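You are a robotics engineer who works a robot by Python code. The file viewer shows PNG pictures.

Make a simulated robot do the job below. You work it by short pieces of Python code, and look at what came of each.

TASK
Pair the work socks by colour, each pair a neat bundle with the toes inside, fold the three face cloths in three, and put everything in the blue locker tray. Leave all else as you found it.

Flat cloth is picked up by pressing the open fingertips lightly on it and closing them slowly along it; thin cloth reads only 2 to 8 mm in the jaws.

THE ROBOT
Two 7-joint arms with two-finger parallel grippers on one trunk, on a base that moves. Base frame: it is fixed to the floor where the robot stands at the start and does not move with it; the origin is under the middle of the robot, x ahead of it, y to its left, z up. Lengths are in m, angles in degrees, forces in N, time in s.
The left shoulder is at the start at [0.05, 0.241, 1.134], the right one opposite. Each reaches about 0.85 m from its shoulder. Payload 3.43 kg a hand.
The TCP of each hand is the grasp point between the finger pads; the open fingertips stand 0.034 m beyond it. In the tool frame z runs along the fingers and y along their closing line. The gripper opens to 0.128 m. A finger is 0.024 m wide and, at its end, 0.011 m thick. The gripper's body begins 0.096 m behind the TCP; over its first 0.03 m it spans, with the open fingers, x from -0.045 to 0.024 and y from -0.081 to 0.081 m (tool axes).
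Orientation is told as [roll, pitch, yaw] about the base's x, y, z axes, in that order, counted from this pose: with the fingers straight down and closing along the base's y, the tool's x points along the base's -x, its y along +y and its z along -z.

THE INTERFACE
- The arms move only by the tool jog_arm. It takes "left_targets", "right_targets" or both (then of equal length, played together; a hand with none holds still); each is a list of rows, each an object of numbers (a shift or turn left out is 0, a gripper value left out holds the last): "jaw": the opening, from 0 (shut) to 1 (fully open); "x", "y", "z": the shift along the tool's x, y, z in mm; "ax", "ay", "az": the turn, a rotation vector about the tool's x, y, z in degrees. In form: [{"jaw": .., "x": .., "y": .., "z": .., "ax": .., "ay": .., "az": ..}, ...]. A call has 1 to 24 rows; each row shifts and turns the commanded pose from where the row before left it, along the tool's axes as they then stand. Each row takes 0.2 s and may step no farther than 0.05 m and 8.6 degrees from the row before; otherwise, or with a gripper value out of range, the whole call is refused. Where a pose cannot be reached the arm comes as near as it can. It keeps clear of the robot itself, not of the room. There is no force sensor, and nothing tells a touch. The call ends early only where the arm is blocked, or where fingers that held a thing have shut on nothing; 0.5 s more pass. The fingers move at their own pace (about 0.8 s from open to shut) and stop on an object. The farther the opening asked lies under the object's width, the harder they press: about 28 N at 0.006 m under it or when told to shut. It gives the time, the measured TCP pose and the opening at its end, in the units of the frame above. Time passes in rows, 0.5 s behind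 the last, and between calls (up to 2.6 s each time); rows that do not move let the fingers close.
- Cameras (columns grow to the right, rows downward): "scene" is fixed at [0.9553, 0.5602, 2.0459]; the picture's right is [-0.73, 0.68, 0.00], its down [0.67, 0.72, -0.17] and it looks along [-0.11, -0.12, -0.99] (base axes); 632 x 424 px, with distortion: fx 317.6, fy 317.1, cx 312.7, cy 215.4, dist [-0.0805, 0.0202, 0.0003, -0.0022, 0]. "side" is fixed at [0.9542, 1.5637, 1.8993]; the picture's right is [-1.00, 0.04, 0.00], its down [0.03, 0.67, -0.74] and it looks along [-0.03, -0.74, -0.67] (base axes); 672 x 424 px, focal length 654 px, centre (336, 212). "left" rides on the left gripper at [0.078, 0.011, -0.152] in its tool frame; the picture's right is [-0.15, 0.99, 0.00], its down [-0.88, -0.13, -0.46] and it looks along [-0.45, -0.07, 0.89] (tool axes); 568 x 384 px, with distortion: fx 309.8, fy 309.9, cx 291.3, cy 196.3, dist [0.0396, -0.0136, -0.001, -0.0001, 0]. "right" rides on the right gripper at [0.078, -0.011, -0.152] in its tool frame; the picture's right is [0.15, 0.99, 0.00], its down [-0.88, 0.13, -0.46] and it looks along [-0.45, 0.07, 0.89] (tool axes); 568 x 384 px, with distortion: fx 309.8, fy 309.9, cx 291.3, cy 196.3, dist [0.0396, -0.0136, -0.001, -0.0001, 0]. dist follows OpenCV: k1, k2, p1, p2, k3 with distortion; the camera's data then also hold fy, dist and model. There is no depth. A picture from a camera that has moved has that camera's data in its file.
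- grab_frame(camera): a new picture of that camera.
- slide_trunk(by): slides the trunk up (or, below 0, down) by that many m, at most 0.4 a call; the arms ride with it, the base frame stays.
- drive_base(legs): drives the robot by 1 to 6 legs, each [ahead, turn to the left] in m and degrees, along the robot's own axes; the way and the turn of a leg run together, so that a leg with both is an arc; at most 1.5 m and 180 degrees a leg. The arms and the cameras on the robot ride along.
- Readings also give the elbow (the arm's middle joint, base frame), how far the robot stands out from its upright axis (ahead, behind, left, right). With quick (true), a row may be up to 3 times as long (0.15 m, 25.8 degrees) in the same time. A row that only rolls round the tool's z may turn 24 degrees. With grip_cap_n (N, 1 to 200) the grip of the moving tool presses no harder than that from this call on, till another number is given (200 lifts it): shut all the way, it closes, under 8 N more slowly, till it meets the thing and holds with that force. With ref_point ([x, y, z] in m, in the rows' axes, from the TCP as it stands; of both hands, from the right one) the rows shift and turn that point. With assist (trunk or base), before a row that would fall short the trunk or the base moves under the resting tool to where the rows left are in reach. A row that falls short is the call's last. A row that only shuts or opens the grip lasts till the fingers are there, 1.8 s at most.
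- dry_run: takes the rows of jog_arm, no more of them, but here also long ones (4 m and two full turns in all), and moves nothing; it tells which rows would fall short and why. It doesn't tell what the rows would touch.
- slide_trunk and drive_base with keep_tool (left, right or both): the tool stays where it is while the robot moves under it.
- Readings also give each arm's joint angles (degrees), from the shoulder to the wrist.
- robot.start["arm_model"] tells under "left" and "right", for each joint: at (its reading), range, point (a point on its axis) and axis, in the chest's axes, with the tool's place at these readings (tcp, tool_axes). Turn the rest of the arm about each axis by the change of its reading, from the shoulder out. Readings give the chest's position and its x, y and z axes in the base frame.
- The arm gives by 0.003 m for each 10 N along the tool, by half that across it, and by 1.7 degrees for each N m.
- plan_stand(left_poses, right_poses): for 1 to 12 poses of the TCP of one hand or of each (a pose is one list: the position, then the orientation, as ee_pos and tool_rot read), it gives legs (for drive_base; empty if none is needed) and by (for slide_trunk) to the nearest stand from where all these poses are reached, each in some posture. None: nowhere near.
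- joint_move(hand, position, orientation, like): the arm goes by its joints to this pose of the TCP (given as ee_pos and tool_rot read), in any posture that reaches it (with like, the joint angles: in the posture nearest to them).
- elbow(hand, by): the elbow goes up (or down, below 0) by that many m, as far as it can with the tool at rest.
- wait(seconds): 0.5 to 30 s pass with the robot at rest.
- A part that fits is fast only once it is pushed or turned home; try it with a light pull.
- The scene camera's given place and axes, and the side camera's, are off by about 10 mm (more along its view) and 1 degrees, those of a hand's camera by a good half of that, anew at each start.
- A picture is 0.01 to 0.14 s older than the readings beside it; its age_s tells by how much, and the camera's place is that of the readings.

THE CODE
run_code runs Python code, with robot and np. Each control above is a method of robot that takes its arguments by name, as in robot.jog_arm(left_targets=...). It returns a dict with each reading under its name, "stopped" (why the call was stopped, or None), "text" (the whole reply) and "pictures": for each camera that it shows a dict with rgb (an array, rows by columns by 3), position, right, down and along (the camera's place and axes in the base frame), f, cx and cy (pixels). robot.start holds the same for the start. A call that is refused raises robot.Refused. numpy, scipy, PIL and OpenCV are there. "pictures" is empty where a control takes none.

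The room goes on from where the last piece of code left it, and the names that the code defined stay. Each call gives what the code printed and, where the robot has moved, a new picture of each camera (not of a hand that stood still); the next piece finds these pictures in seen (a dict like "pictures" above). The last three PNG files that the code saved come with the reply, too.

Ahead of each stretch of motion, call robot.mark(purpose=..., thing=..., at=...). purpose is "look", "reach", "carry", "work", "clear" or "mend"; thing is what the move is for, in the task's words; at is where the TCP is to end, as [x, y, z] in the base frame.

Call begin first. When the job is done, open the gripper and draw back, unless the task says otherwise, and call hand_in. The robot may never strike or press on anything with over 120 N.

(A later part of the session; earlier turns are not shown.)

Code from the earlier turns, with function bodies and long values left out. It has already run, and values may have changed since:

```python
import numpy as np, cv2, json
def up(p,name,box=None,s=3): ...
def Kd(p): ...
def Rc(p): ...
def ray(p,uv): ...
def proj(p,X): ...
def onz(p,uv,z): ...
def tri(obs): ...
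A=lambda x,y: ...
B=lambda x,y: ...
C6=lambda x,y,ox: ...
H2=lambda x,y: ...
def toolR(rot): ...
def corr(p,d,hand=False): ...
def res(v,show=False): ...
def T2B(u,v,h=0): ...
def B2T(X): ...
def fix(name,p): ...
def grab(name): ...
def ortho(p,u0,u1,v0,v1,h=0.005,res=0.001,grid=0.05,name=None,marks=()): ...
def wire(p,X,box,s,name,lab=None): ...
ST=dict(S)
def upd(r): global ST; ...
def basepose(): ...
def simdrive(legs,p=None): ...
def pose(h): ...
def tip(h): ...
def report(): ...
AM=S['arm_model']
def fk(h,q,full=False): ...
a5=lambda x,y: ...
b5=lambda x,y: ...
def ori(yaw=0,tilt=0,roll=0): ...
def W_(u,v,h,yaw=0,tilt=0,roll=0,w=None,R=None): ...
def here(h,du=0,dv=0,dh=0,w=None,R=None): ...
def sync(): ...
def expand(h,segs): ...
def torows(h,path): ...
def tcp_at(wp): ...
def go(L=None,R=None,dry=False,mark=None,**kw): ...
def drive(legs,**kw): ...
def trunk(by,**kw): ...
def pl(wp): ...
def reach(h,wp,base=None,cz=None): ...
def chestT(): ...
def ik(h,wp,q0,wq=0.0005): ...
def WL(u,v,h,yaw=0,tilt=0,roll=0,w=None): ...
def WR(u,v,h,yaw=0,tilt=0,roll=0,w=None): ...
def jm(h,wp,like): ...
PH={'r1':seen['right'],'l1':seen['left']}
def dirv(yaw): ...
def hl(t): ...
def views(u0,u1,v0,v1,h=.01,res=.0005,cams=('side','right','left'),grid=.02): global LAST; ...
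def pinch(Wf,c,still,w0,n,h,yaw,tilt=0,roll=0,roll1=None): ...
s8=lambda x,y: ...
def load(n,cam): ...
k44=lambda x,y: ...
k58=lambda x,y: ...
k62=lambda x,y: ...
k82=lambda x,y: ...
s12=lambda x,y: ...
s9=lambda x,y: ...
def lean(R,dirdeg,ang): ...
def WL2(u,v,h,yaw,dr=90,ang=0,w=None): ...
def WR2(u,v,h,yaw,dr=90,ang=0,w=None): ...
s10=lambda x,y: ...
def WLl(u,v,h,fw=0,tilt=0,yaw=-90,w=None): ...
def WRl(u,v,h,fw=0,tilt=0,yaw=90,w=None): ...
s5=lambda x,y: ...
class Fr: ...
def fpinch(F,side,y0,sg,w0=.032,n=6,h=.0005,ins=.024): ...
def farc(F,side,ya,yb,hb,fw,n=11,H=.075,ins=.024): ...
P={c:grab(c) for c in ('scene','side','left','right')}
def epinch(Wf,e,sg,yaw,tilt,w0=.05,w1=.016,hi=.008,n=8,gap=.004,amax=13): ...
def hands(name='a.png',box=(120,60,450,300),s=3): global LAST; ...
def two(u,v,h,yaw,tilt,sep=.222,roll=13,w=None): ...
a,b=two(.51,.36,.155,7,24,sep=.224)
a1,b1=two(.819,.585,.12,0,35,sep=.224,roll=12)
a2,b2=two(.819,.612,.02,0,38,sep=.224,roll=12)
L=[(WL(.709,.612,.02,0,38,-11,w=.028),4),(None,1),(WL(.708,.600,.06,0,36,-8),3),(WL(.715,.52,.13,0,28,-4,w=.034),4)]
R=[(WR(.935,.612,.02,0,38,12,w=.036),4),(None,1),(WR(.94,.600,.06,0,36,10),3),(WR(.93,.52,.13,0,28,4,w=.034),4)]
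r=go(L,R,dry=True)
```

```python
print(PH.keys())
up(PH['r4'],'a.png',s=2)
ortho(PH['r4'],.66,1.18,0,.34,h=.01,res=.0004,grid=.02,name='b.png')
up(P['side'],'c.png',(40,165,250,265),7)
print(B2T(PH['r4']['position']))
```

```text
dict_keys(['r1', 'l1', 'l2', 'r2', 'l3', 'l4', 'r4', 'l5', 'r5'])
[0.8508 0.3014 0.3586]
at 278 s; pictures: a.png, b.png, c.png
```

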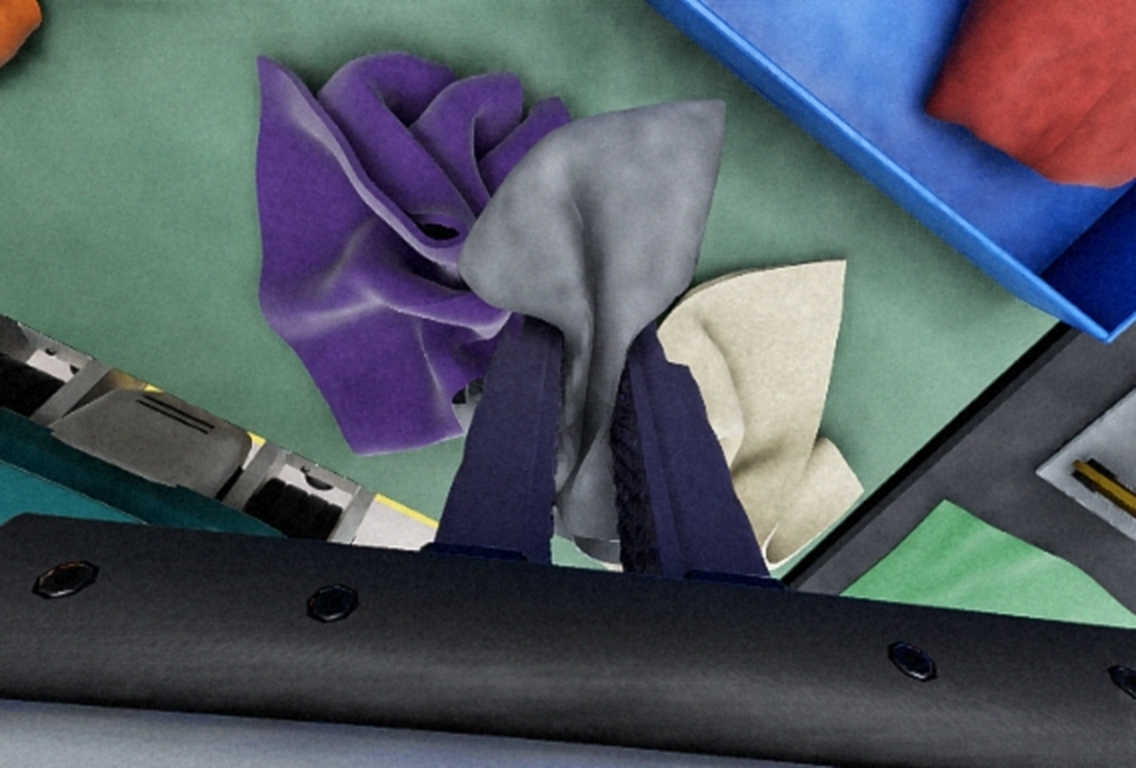

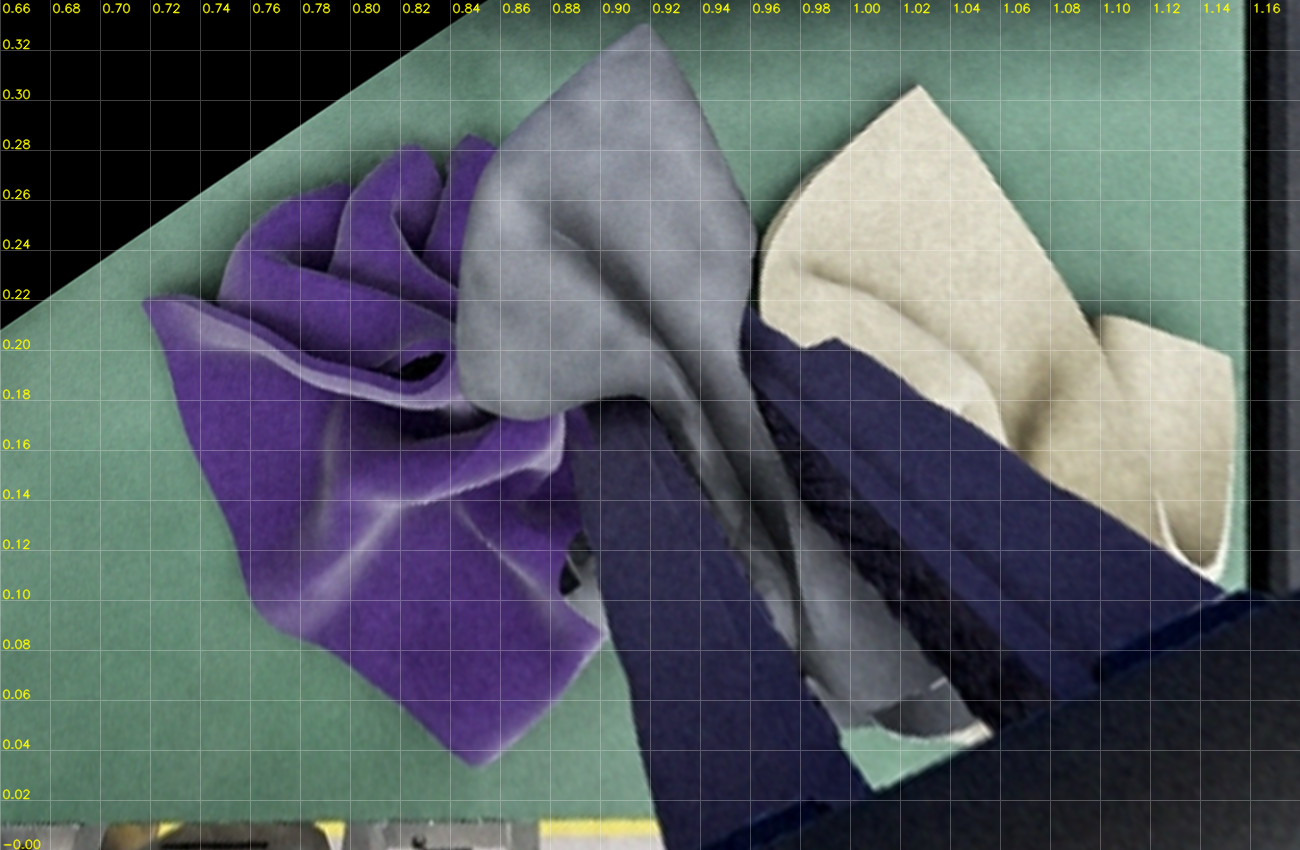

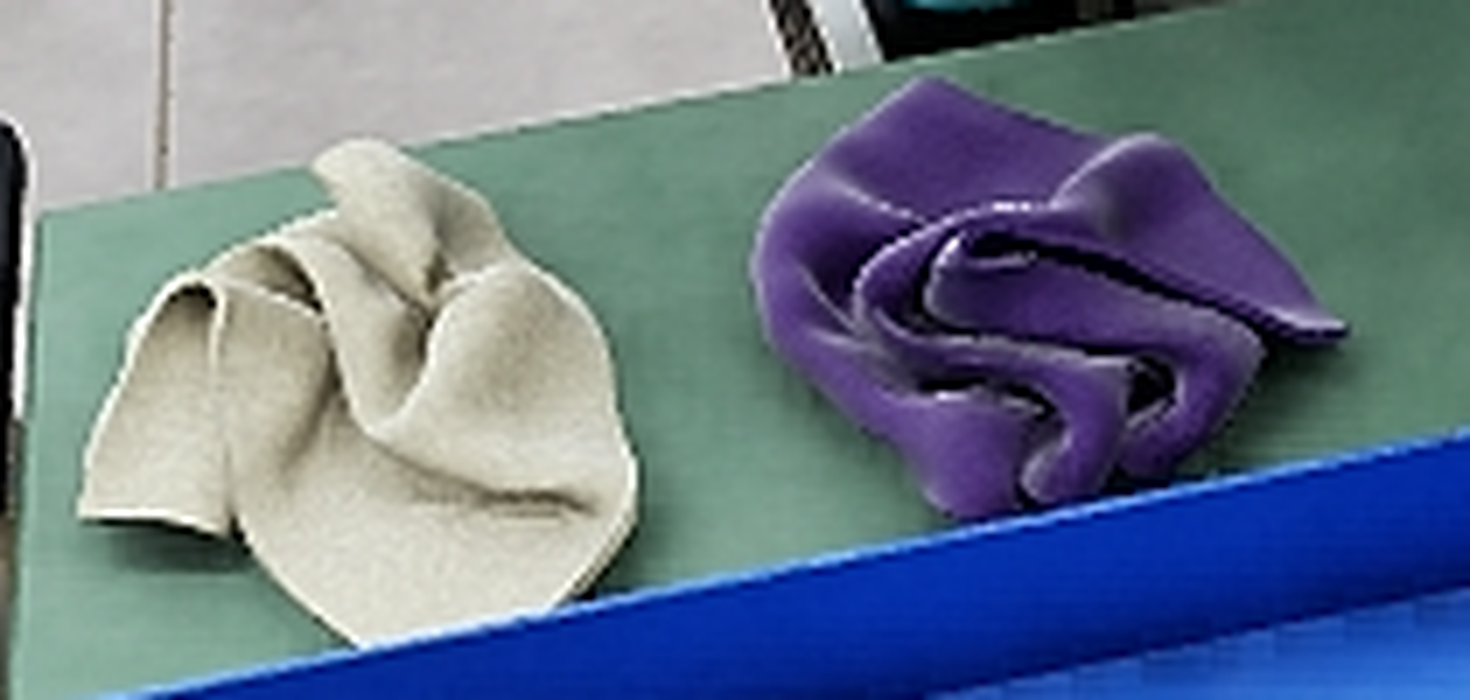

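```python
print(AM['left']['range']); print(AM['right']['range'])
qL=np.array(ST['left_joint angles']); qR=np.array(ST['right_joint angles'])
def chain(h,wps,q):
    for wp in wps:
        q,e,el=ik(h,wp,q); print('  ',h,q.round(0),round(e,4),reach(h,wp))
    return q
print('left'); chain('left',[WL(.72,.35,.13,-50,10),WL(.73,.25,.13,-100,0),WL(.74,.19,.01,-150,10)],qL)
print('right'); chain('right',[WR(.9,.35,.13,20,10),WR(.87,.2,.13,40,0),WR(.84,.06,.005,54,-15)],qR)
def dry1(h,wps,n=8):
    s=[(w,n) for w in wps]
    return go(s if h=='left' else None,s if h=='right' else None,dry=True)
for t in (-8,-15,-22):
    print(t); go([(WL(.70,.30,.13,-80,10),12),(WL(.74,.19,.01,-150,12),12)],[(WR(.88,.25,.13,35,5),12),(WR(.84,.06,.005,54,t),12)],dry=True)
```

```text
[[-66.0, 170.0], [-23.0, 147.0], [-147.0, 147.0], [2.0, 144.0], [-164.0, 164.0], [-115.0, 115.0], [-172.0, 172.0]]
[[-66.0, 170.0], [-23.0, 147.0], [-147.0, 147.0], [2.0, 144.0], [-164.0, 164.0], [-115.0, 115.0], [-172.0, 172.0]]
left
   left [ 93.  16. -79.  84.  88. -93.  21.] 0.0 0.481
   left [  94.   11.  -79.   93.   95. -102.  -14.] 0.0 0.448
   left [ 79.  15. -85. 102.  89. -89. -61.] 0.0 0.417
right
   right [ 99.  40. -87.  96. -88.  90.  33.] 0.0 0.44
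   right [101.  43. -85. 119. -77.  97.  35.] 0.0 0.345
   right [ 88.  26. -99. 133. -86.  93.  51.] 0.0 0.282
-8
rows 24 max step 22 mm 6.7 deg
every row is in reach
-15
rows 24 max step 22 mm 6.7 deg
every row is in reach
-22
rows 24 max step 22 mm 6.7 deg
every row is in reach
at 278 s; pictures: scene, side
```

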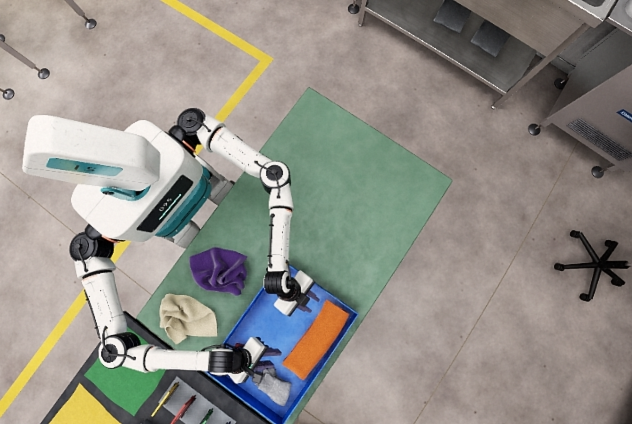

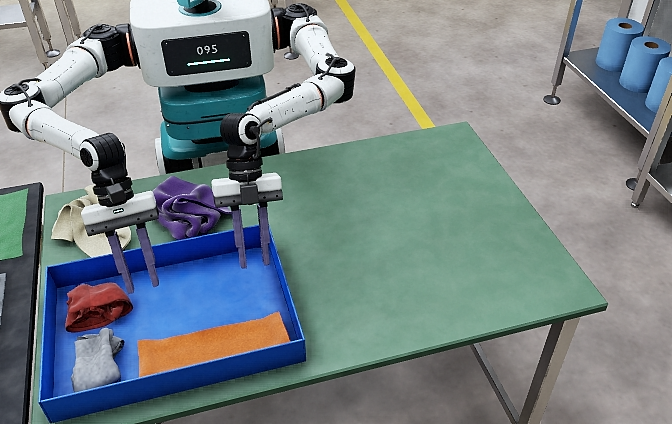

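```python
L=[(WL(.715,.27,.12,-100,10,w=.032),13)]; R=[(WR(.885,.22,.13,32,-2,w=.032),13)]
r=go(L,R,dry=True)
if 'every row' in r['text']:
    go(L,R,mark=('reach','purple face cloth'))
    views(.66,1.18,0,.34,h=.01,res=.0004,cams=('right','left'))
    PH['r6']=LAST['right']; PH['l6']=LAST['left']
```

```text
rows 13 max step 22 mm 7.7 deg
every row is in reach
rows 13 max step 22 mm 7.7 deg
  left tip [0.7152 0.2701 0.12  ] err mm [ 0.3 -0.   0. ] deg 0.2 w 0.0336
  right tip [0.8846 0.2205 0.1302] err mm [-0.5  0.4  0.2] deg 0.2 w 0.0326
at 282 s; pictures: scene, right, left, side, a.png, b.png
```

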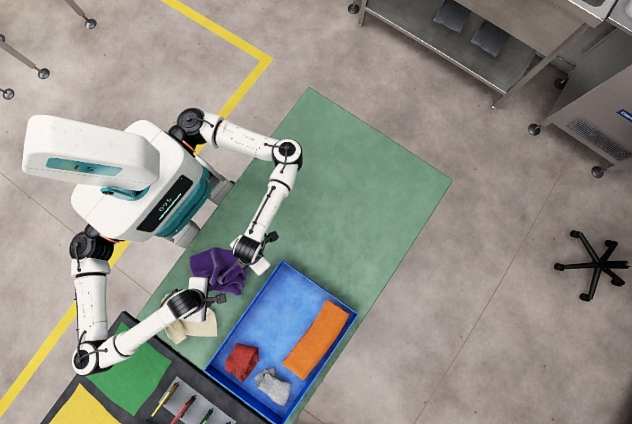

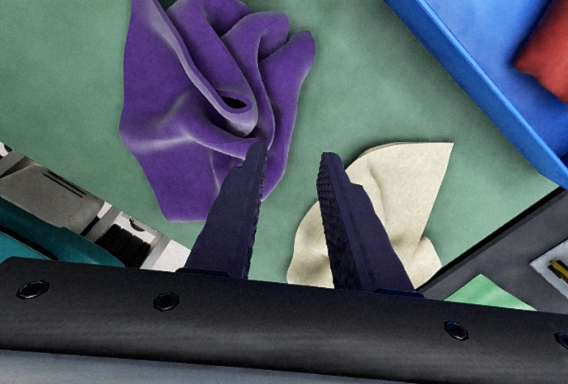

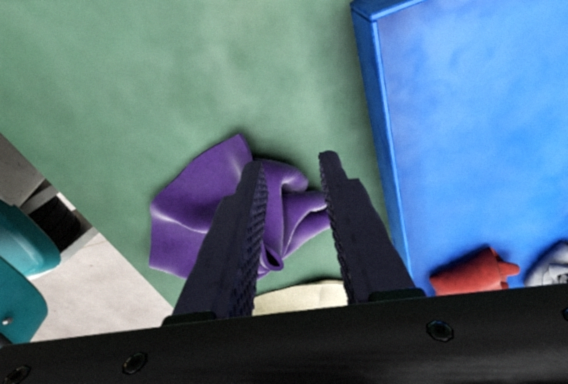

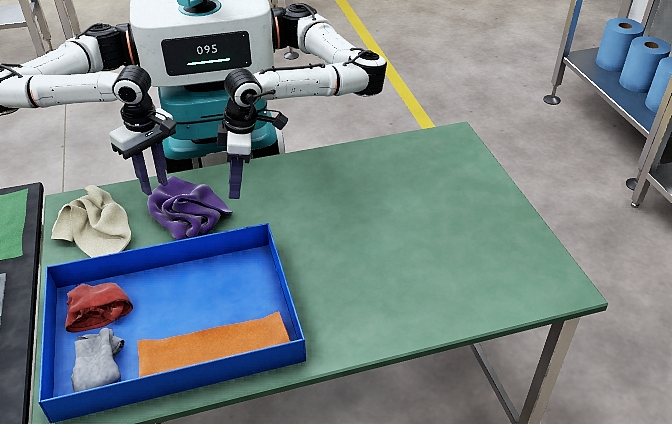

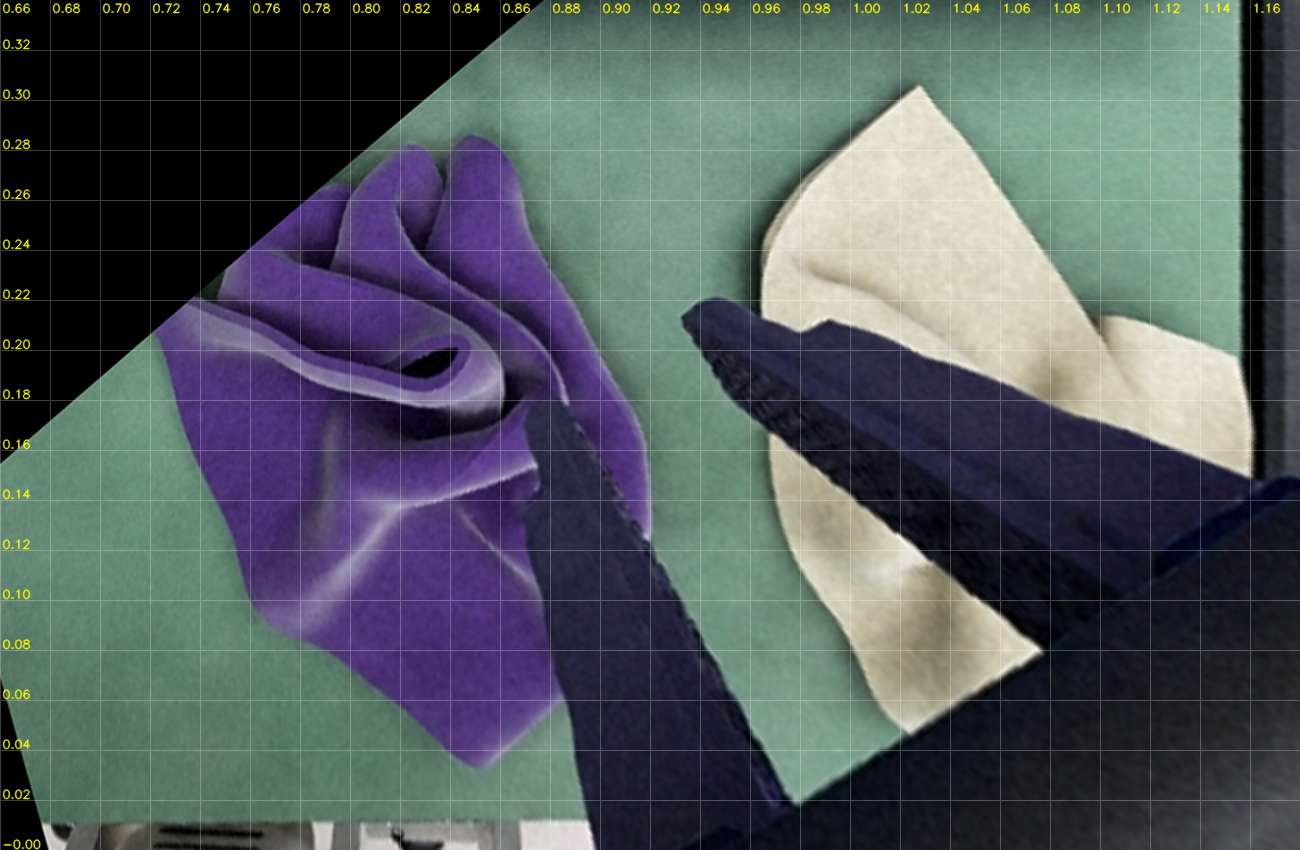

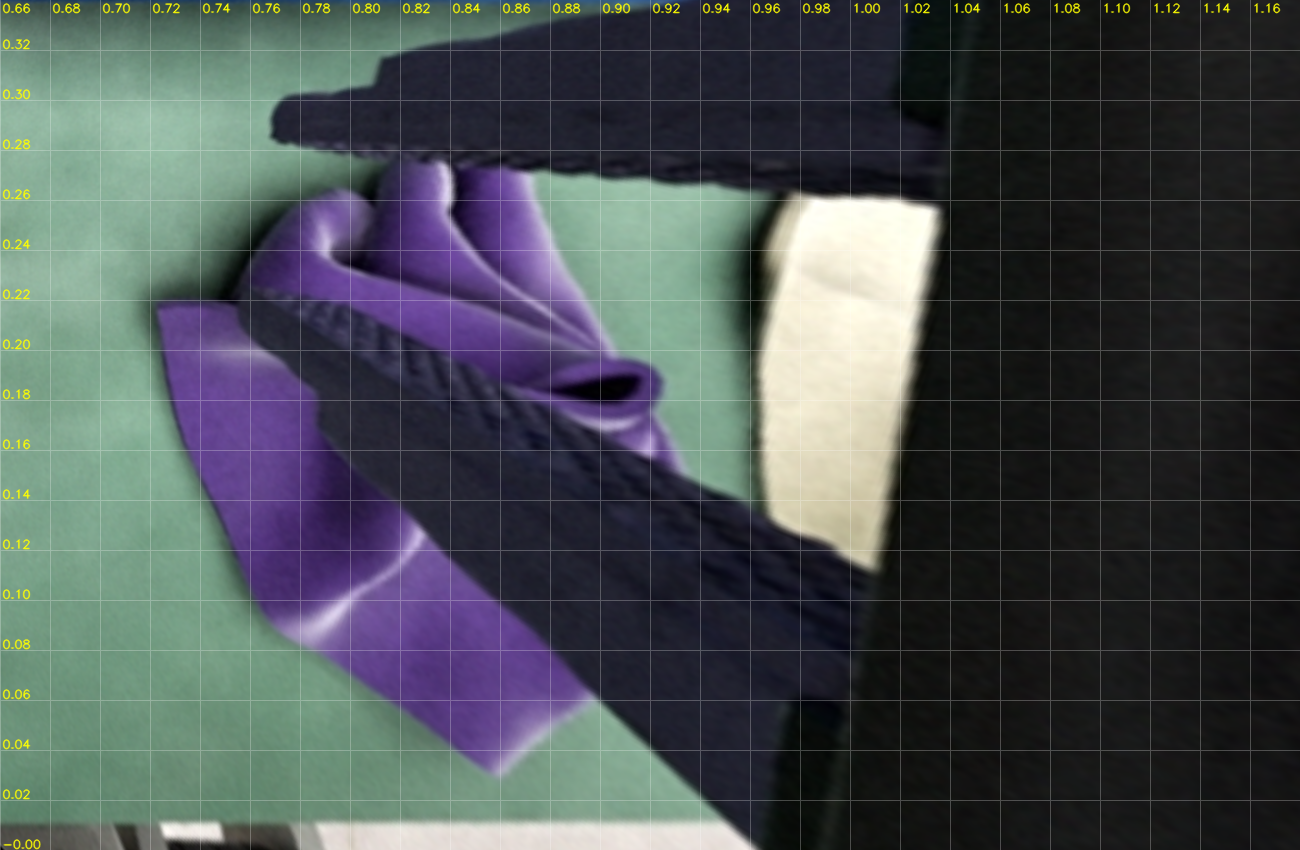

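```python
def tri_o(obs,h=.01):
    A=np.zeros((3,3)); b=np.zeros(3); rays=[]
    for p,(u,v) in obs:
        c=B2T(p['position']); d=np.array([u,v,h])-c; d/=np.linalg.norm(d); M=np.eye(3)-np.outer(d,d); A+=M; b+=M@c; rays.append((c,M))
    x=np.linalg.solve(A,b); return x.round(4),[round(float(np.linalg.norm(M@(x-c)))*1000,1) for c,M in rays]
print('B',tri_o([(PH['r4'],(.717,.220)),(PH['l6'],(.7225,.217))]))
print('A',tri_o([(PH['r6'],(.851,.033)),(PH['l6'],(.859,.030))]))
print('loop',tri_o([(PH['r6'],(.843,.196)),(PH['l6'],(.915,.187))]))
for k in('r4','r6','l6'): print(k,B2T(PH[k]['position']))
ortho(P['side'],.68,.95,0,.3,h=.01,res=.0003,grid=.02,name='a.png')
up(PH['l6'],'b.png',(130,110,350,300),5)
up(PH['r6'],'c.png',(100,0,340,240),4)
```

```text
B (array([0.7196, 0.2204, 0.0173]), [1.3, 1.3])
A (array([0.8503, 0.04  , 0.0195]), [0.6, 0.6])
loop (array([0.8404, 0.2147, 0.0785]), [0.5, 0.5])
r4 [0.8508 0.3014 0.3586]
r6 [0.8314 0.2818 0.3159]
l6 [0.6122 0.2977 0.2881]
at 282 s; pictures: a.png, b.png, c.png
```

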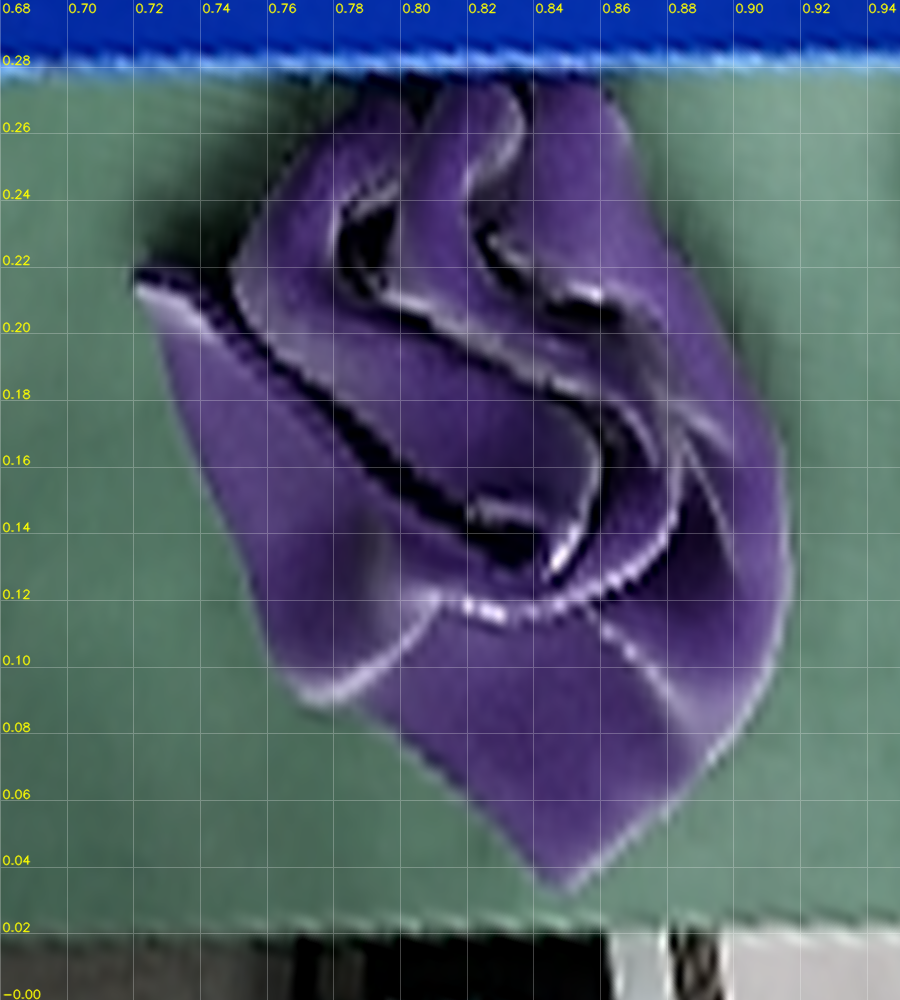

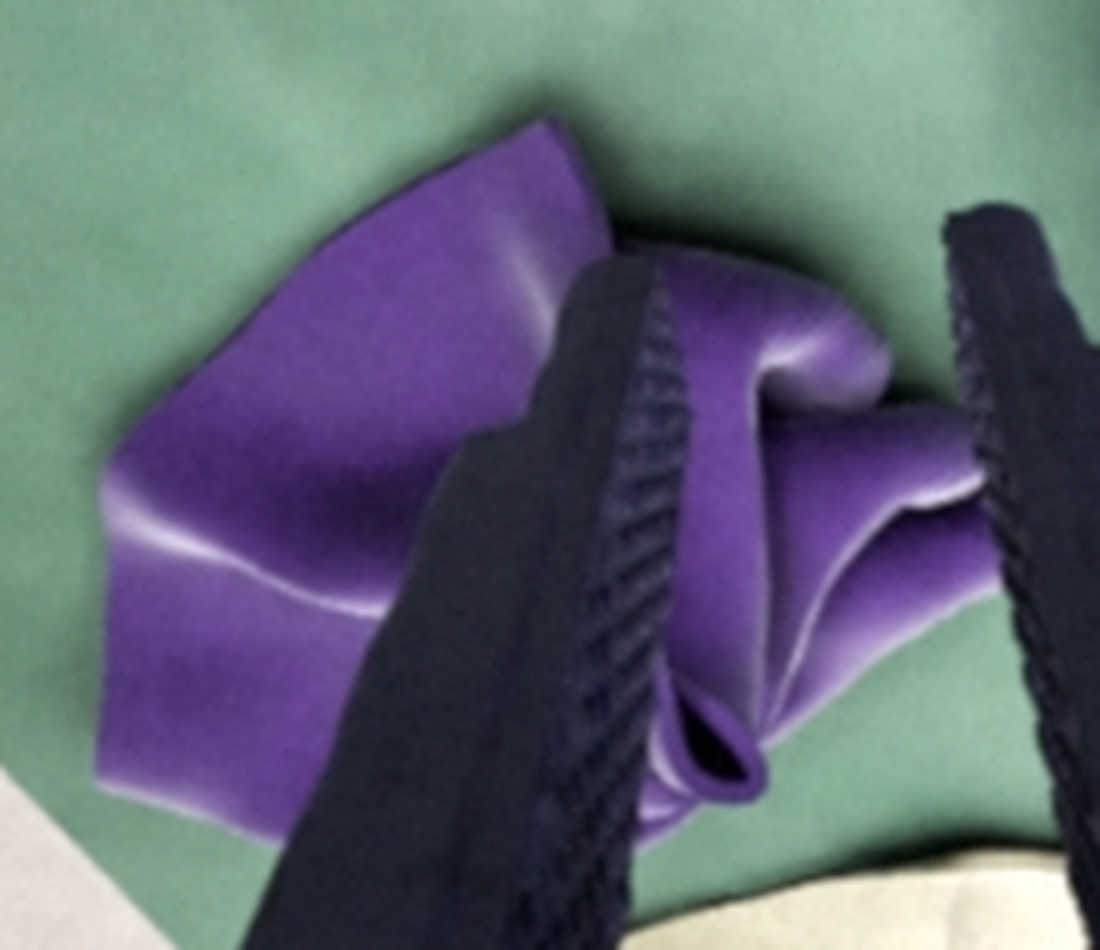

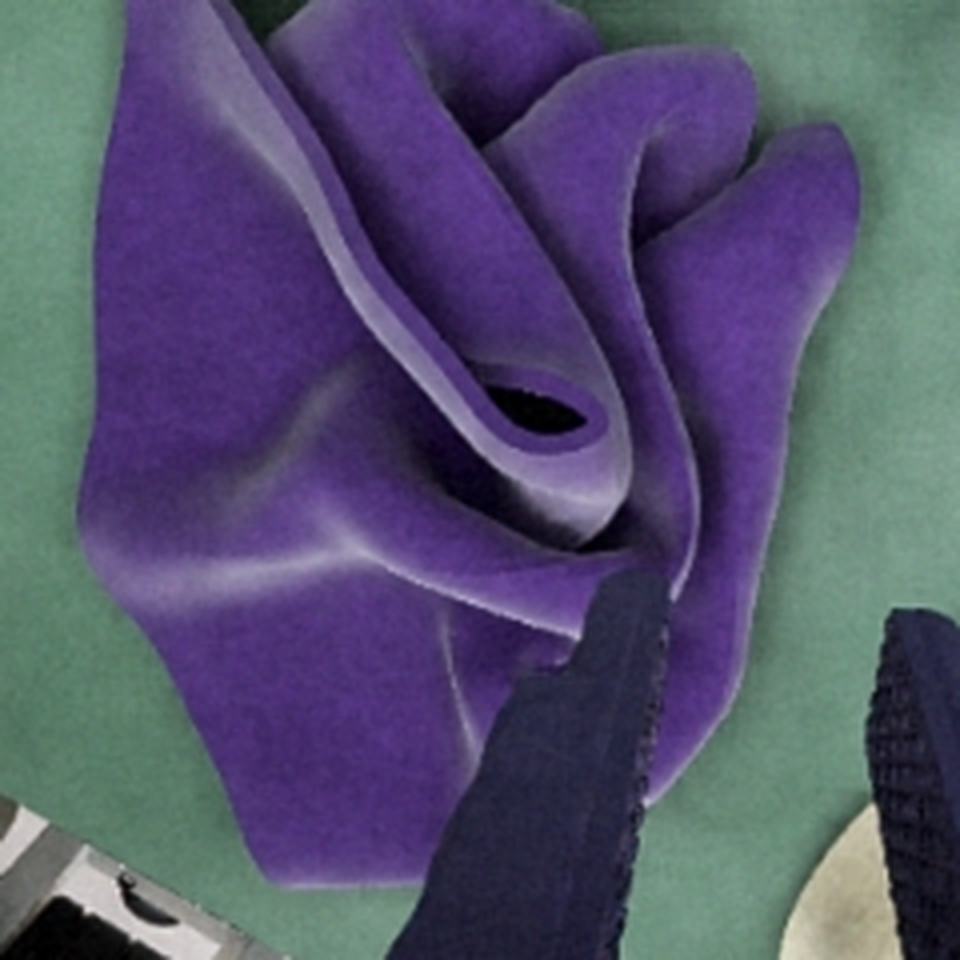

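```python
import glob,os
def scan(X):
    out=[]; seenpos=set()
    for f in sorted(glob.glob('pics/*.json')):
        n,cam=os.path.basename(f)[:-5].split('_')
        if cam not in('left','right'): continue
        p=load(int(n),cam); XB=T2B(*X); c=B2T(p['position']); key=(cam,tuple(c.round(2)))
        if key in seenpos: continue
        seenpos.add(key)
        Xc=Rc(p)@(XB-p['position'])
        if Xc[2]<.05 or np.hypot(Xc[0],Xc[1])/Xc[2]>1.2: continue
        uv=proj(p,XB)[0]
        if not(0<uv[0]<568 and 0<uv[1]<285): continue
        d=c-np.array(X); out.append((int(n),cam,uv.round(0),round(np.linalg.norm(d),2),round(np.degrees(np.arctan2(d[1],d[0]))),round(np.degrees(np.arcsin(d[2]/np.linalg.norm(d))))))
    return out
for o in scan((.84,.05,.01)): print(o)
print()
for o in scan((1.06,.15,.02)): print(o)
print(B2T(P['scene']['position']))
```

```text
(111, 'left', array([172., 188.]), np.float64(0.42), 128, 58)
(111, 'right', array([54., 81.]), np.float64(0.43), 7, 54)
(124, 'right', array([176., 213.]), np.float64(0.43), 88, 54)
(138, 'right', array([154., 180.]), np.float64(0.39), 121, 57)
(152, 'right', array([109., 121.]), np.float64(0.39), 111, 58)
(261, 'right', array([166., 205.]), np.float64(0.38), 92, 53)
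(262, 'left', array([155., 253.]), np.float64(0.44), 133, 40)

(124, 'right', array([358., 242.]), np.float64(0.43), 144, 53)
(152, 'right', array([229., 285.]), np.float64(0.44), 163, 46)
(261, 'right', array([365., 255.]), np.float64(0.4), 150, 48)
[0.5928 0.4498 1.2372]
at 282 s; pictures: none, as the robot has not moved
```

```python
p=load(111,'right'); up(p,'a.png',(0,0,220,200),5)
p2=load(111,'left'); up(p2,'b.png',(130,90,330,240),5)
p3=load(152,'right'); up(p3,'c.png',(60,0,420,300),3)
```

```text
at 282 s; pictures: a.png, b.png, c.png
```

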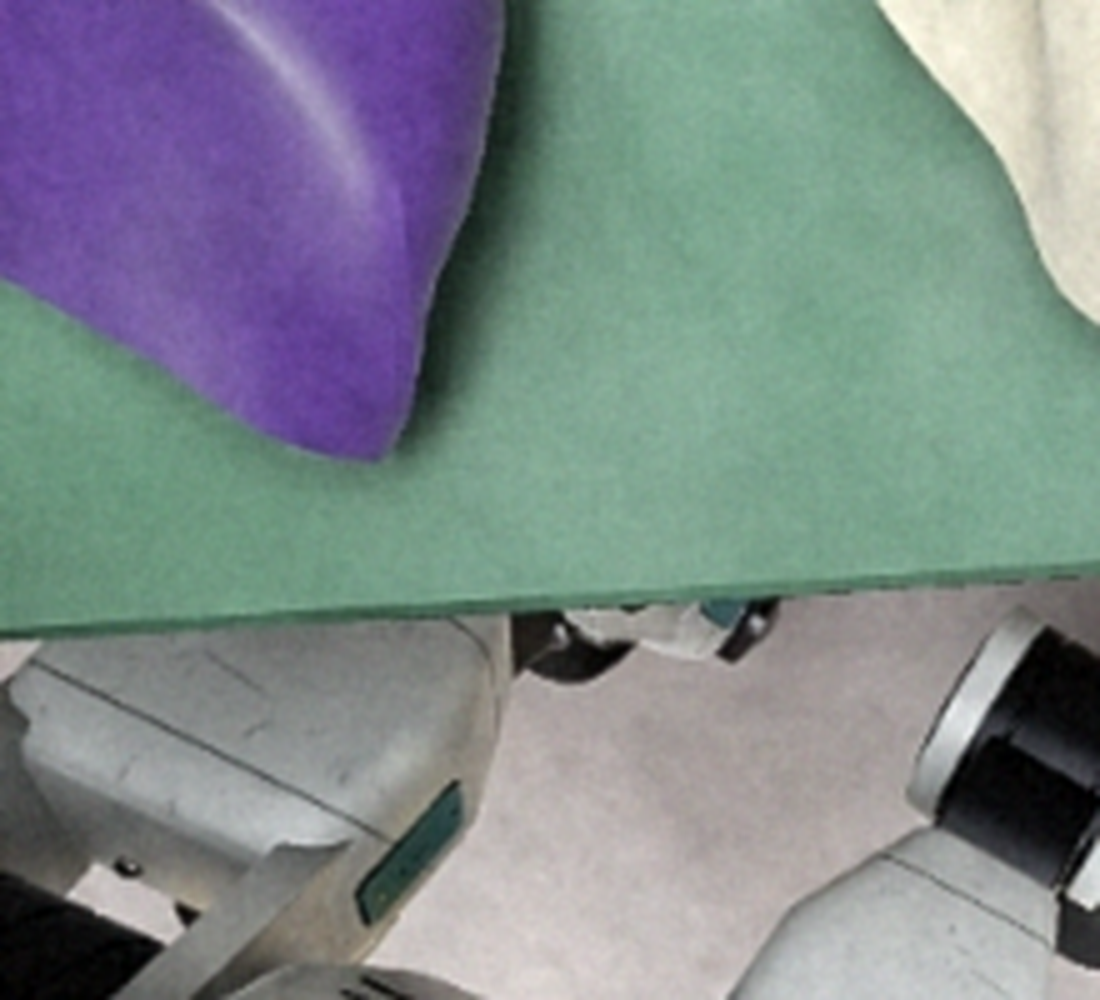

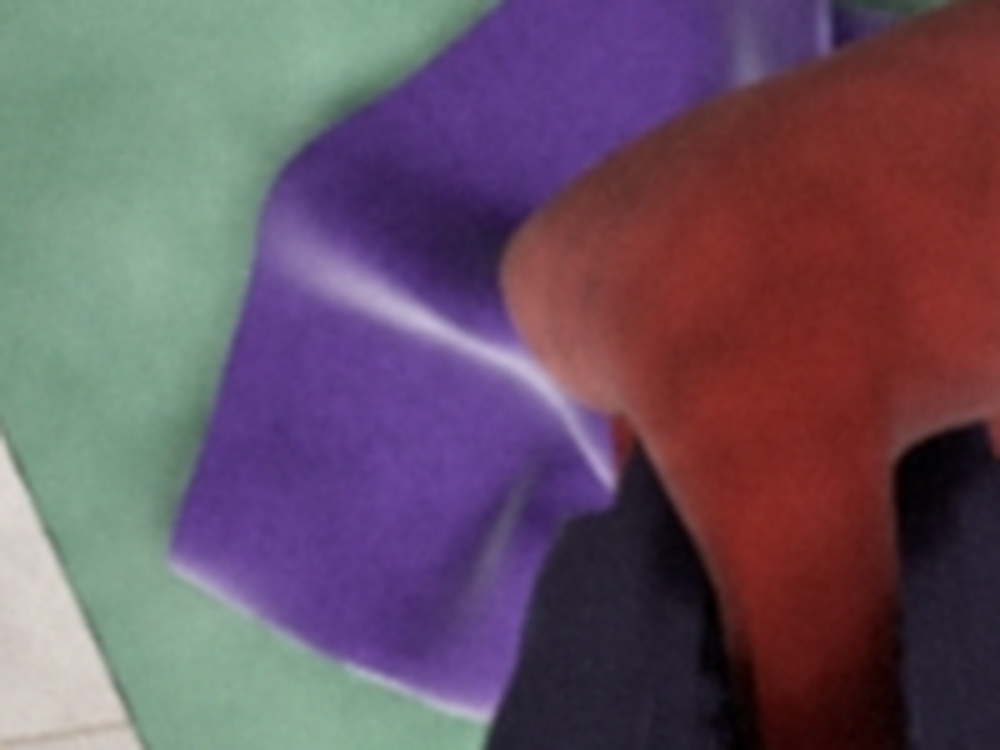

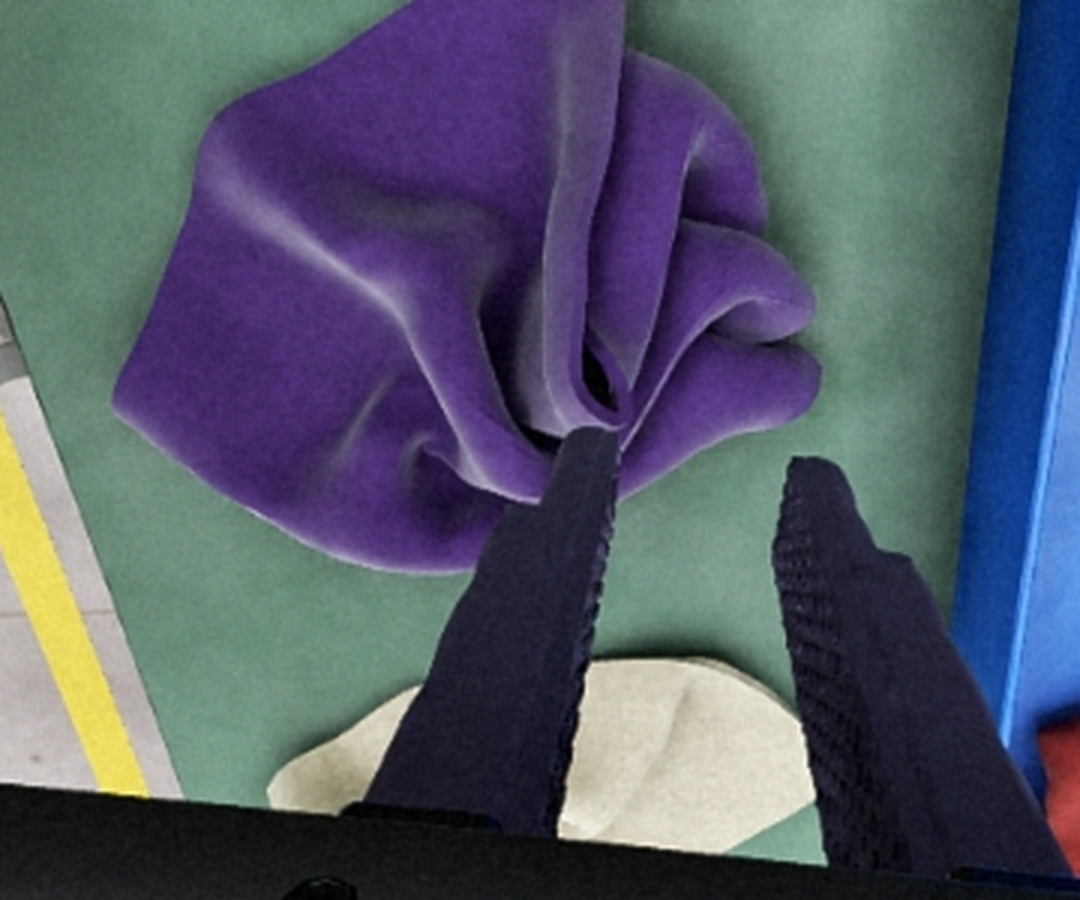

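```python
L=[(WL(.728,.197,.055,-168,12,w=.032),9)]; R=[(WR(.832,.068,.055,52,-13,w=.034),9,[(.86,.09,.13)])]
r=go(L+[(WL(.733,.192,.003,-168,12),3)],R+[(WR(.837,.064,.005,52,-13),3)],dry=True)
if 'every row' in r['text']:
    go(L,R,mark=('reach','purple face cloth'))
    LAST={c:grab(c) for c in ('left','right')}
    ortho(LAST['left'],.68,.84,.10,.27,h=.012,res=.0002,grid=.01,name='a.png')
    ortho(LAST['right'],.75,.92,.01,.16,h=.012,res=.0002,grid=.01,name='b.png')
    report()
```

```text
rows 12 max step 21 mm 7.6 deg
every row is in reach
rows 9 max step 21 mm 7.6 deg
  left tip [0.7283 0.197  0.0545] err mm [ 0.4 -0.  -0.5] deg 0.2 w 0.0336
  right tip [0.8317 0.069  0.0548] err mm [-0.3  1.2 -0.2] deg 0.2 w 0.0326
t 283.9 base [ 0.702 -0.163 86.978] chest z 1.1324 out [0.5, 0.28, 0.35, 0.42]
left tip [0.7283 0.197  0.0545] z [ 0.04 -0.2  -0.98] y [0.98 0.2  0.  ] w 0.0336 q [84.5, 14.3, -82.6, 97.4, 97.4, -95.0, -81.7] elb [0.42 0.21 0.29]
right tip [0.8317 0.069  0.0548] z [ 0.18 -0.14 -0.97] y [ 0.62  0.79 -0.  ] w 0.0326 q [95.2, 26.5, -93.3, 132.7, -76.9, 94.2, 51.2] elb [1.08 0.16 0.34]
at 284 s; pictures: scene, right, left, side, a.png, b.png
```

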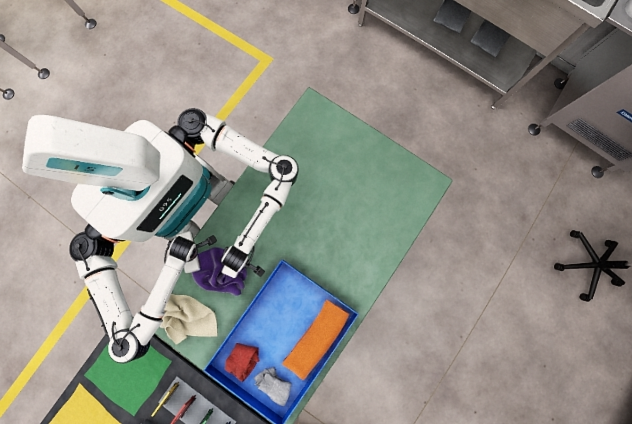

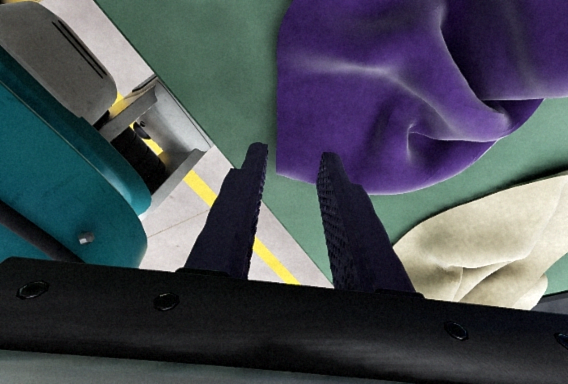

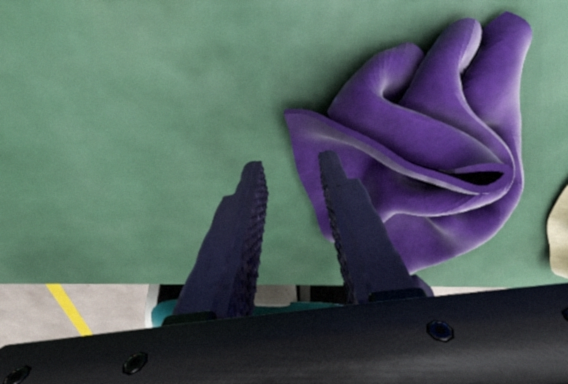

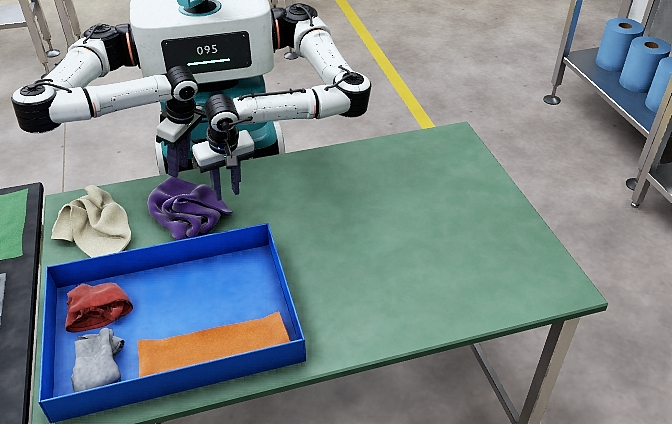

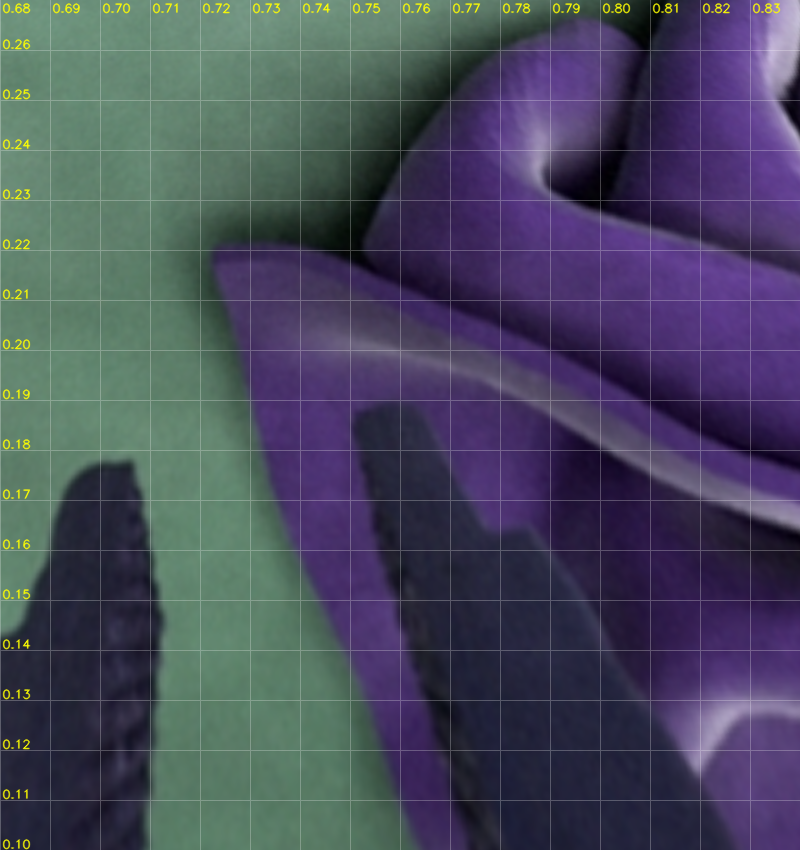

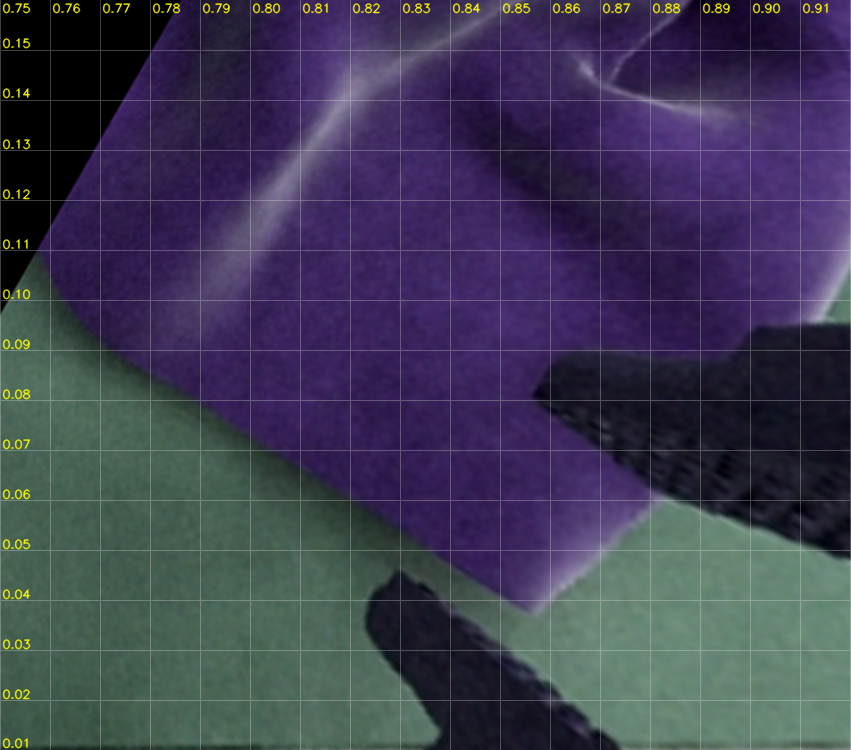

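```python
cl=(.738,.192); cr=(.840,.060)
L=[(WL(*cl,.02,-168,12),2),(WL(*cl,.0035,-168,12),2)]+pinch(WL,cl,-1,.032,6,.003,-168,12)
R=[(WR(*cr,.02,54,-13),2),(WR(*cr,.005,54,-13),2)]+pinch(WR,cr,1,.032,6,.004,54,-13)
r=go(L,R,dry=True)
if 'every row' in r['text']:
    go(L,R,mark=('reach','purple face cloth')); hands()
```

```text
rows 12 max step 18 mm 1.0 deg
every row is in reach
rows 12 max step 18 mm 1.0 deg
  left tip [0.7493 0.1944 0.0052] err mm [-0.4 -0.2  2.2] deg 0.1 w 0.0048
  right tip [0.8447 0.0693 0.007 ] err mm [-2.3 -0.5  3.1] deg 0.2 w 0.0035
at 287 s; pictures: scene, right, left, side, a.png
```

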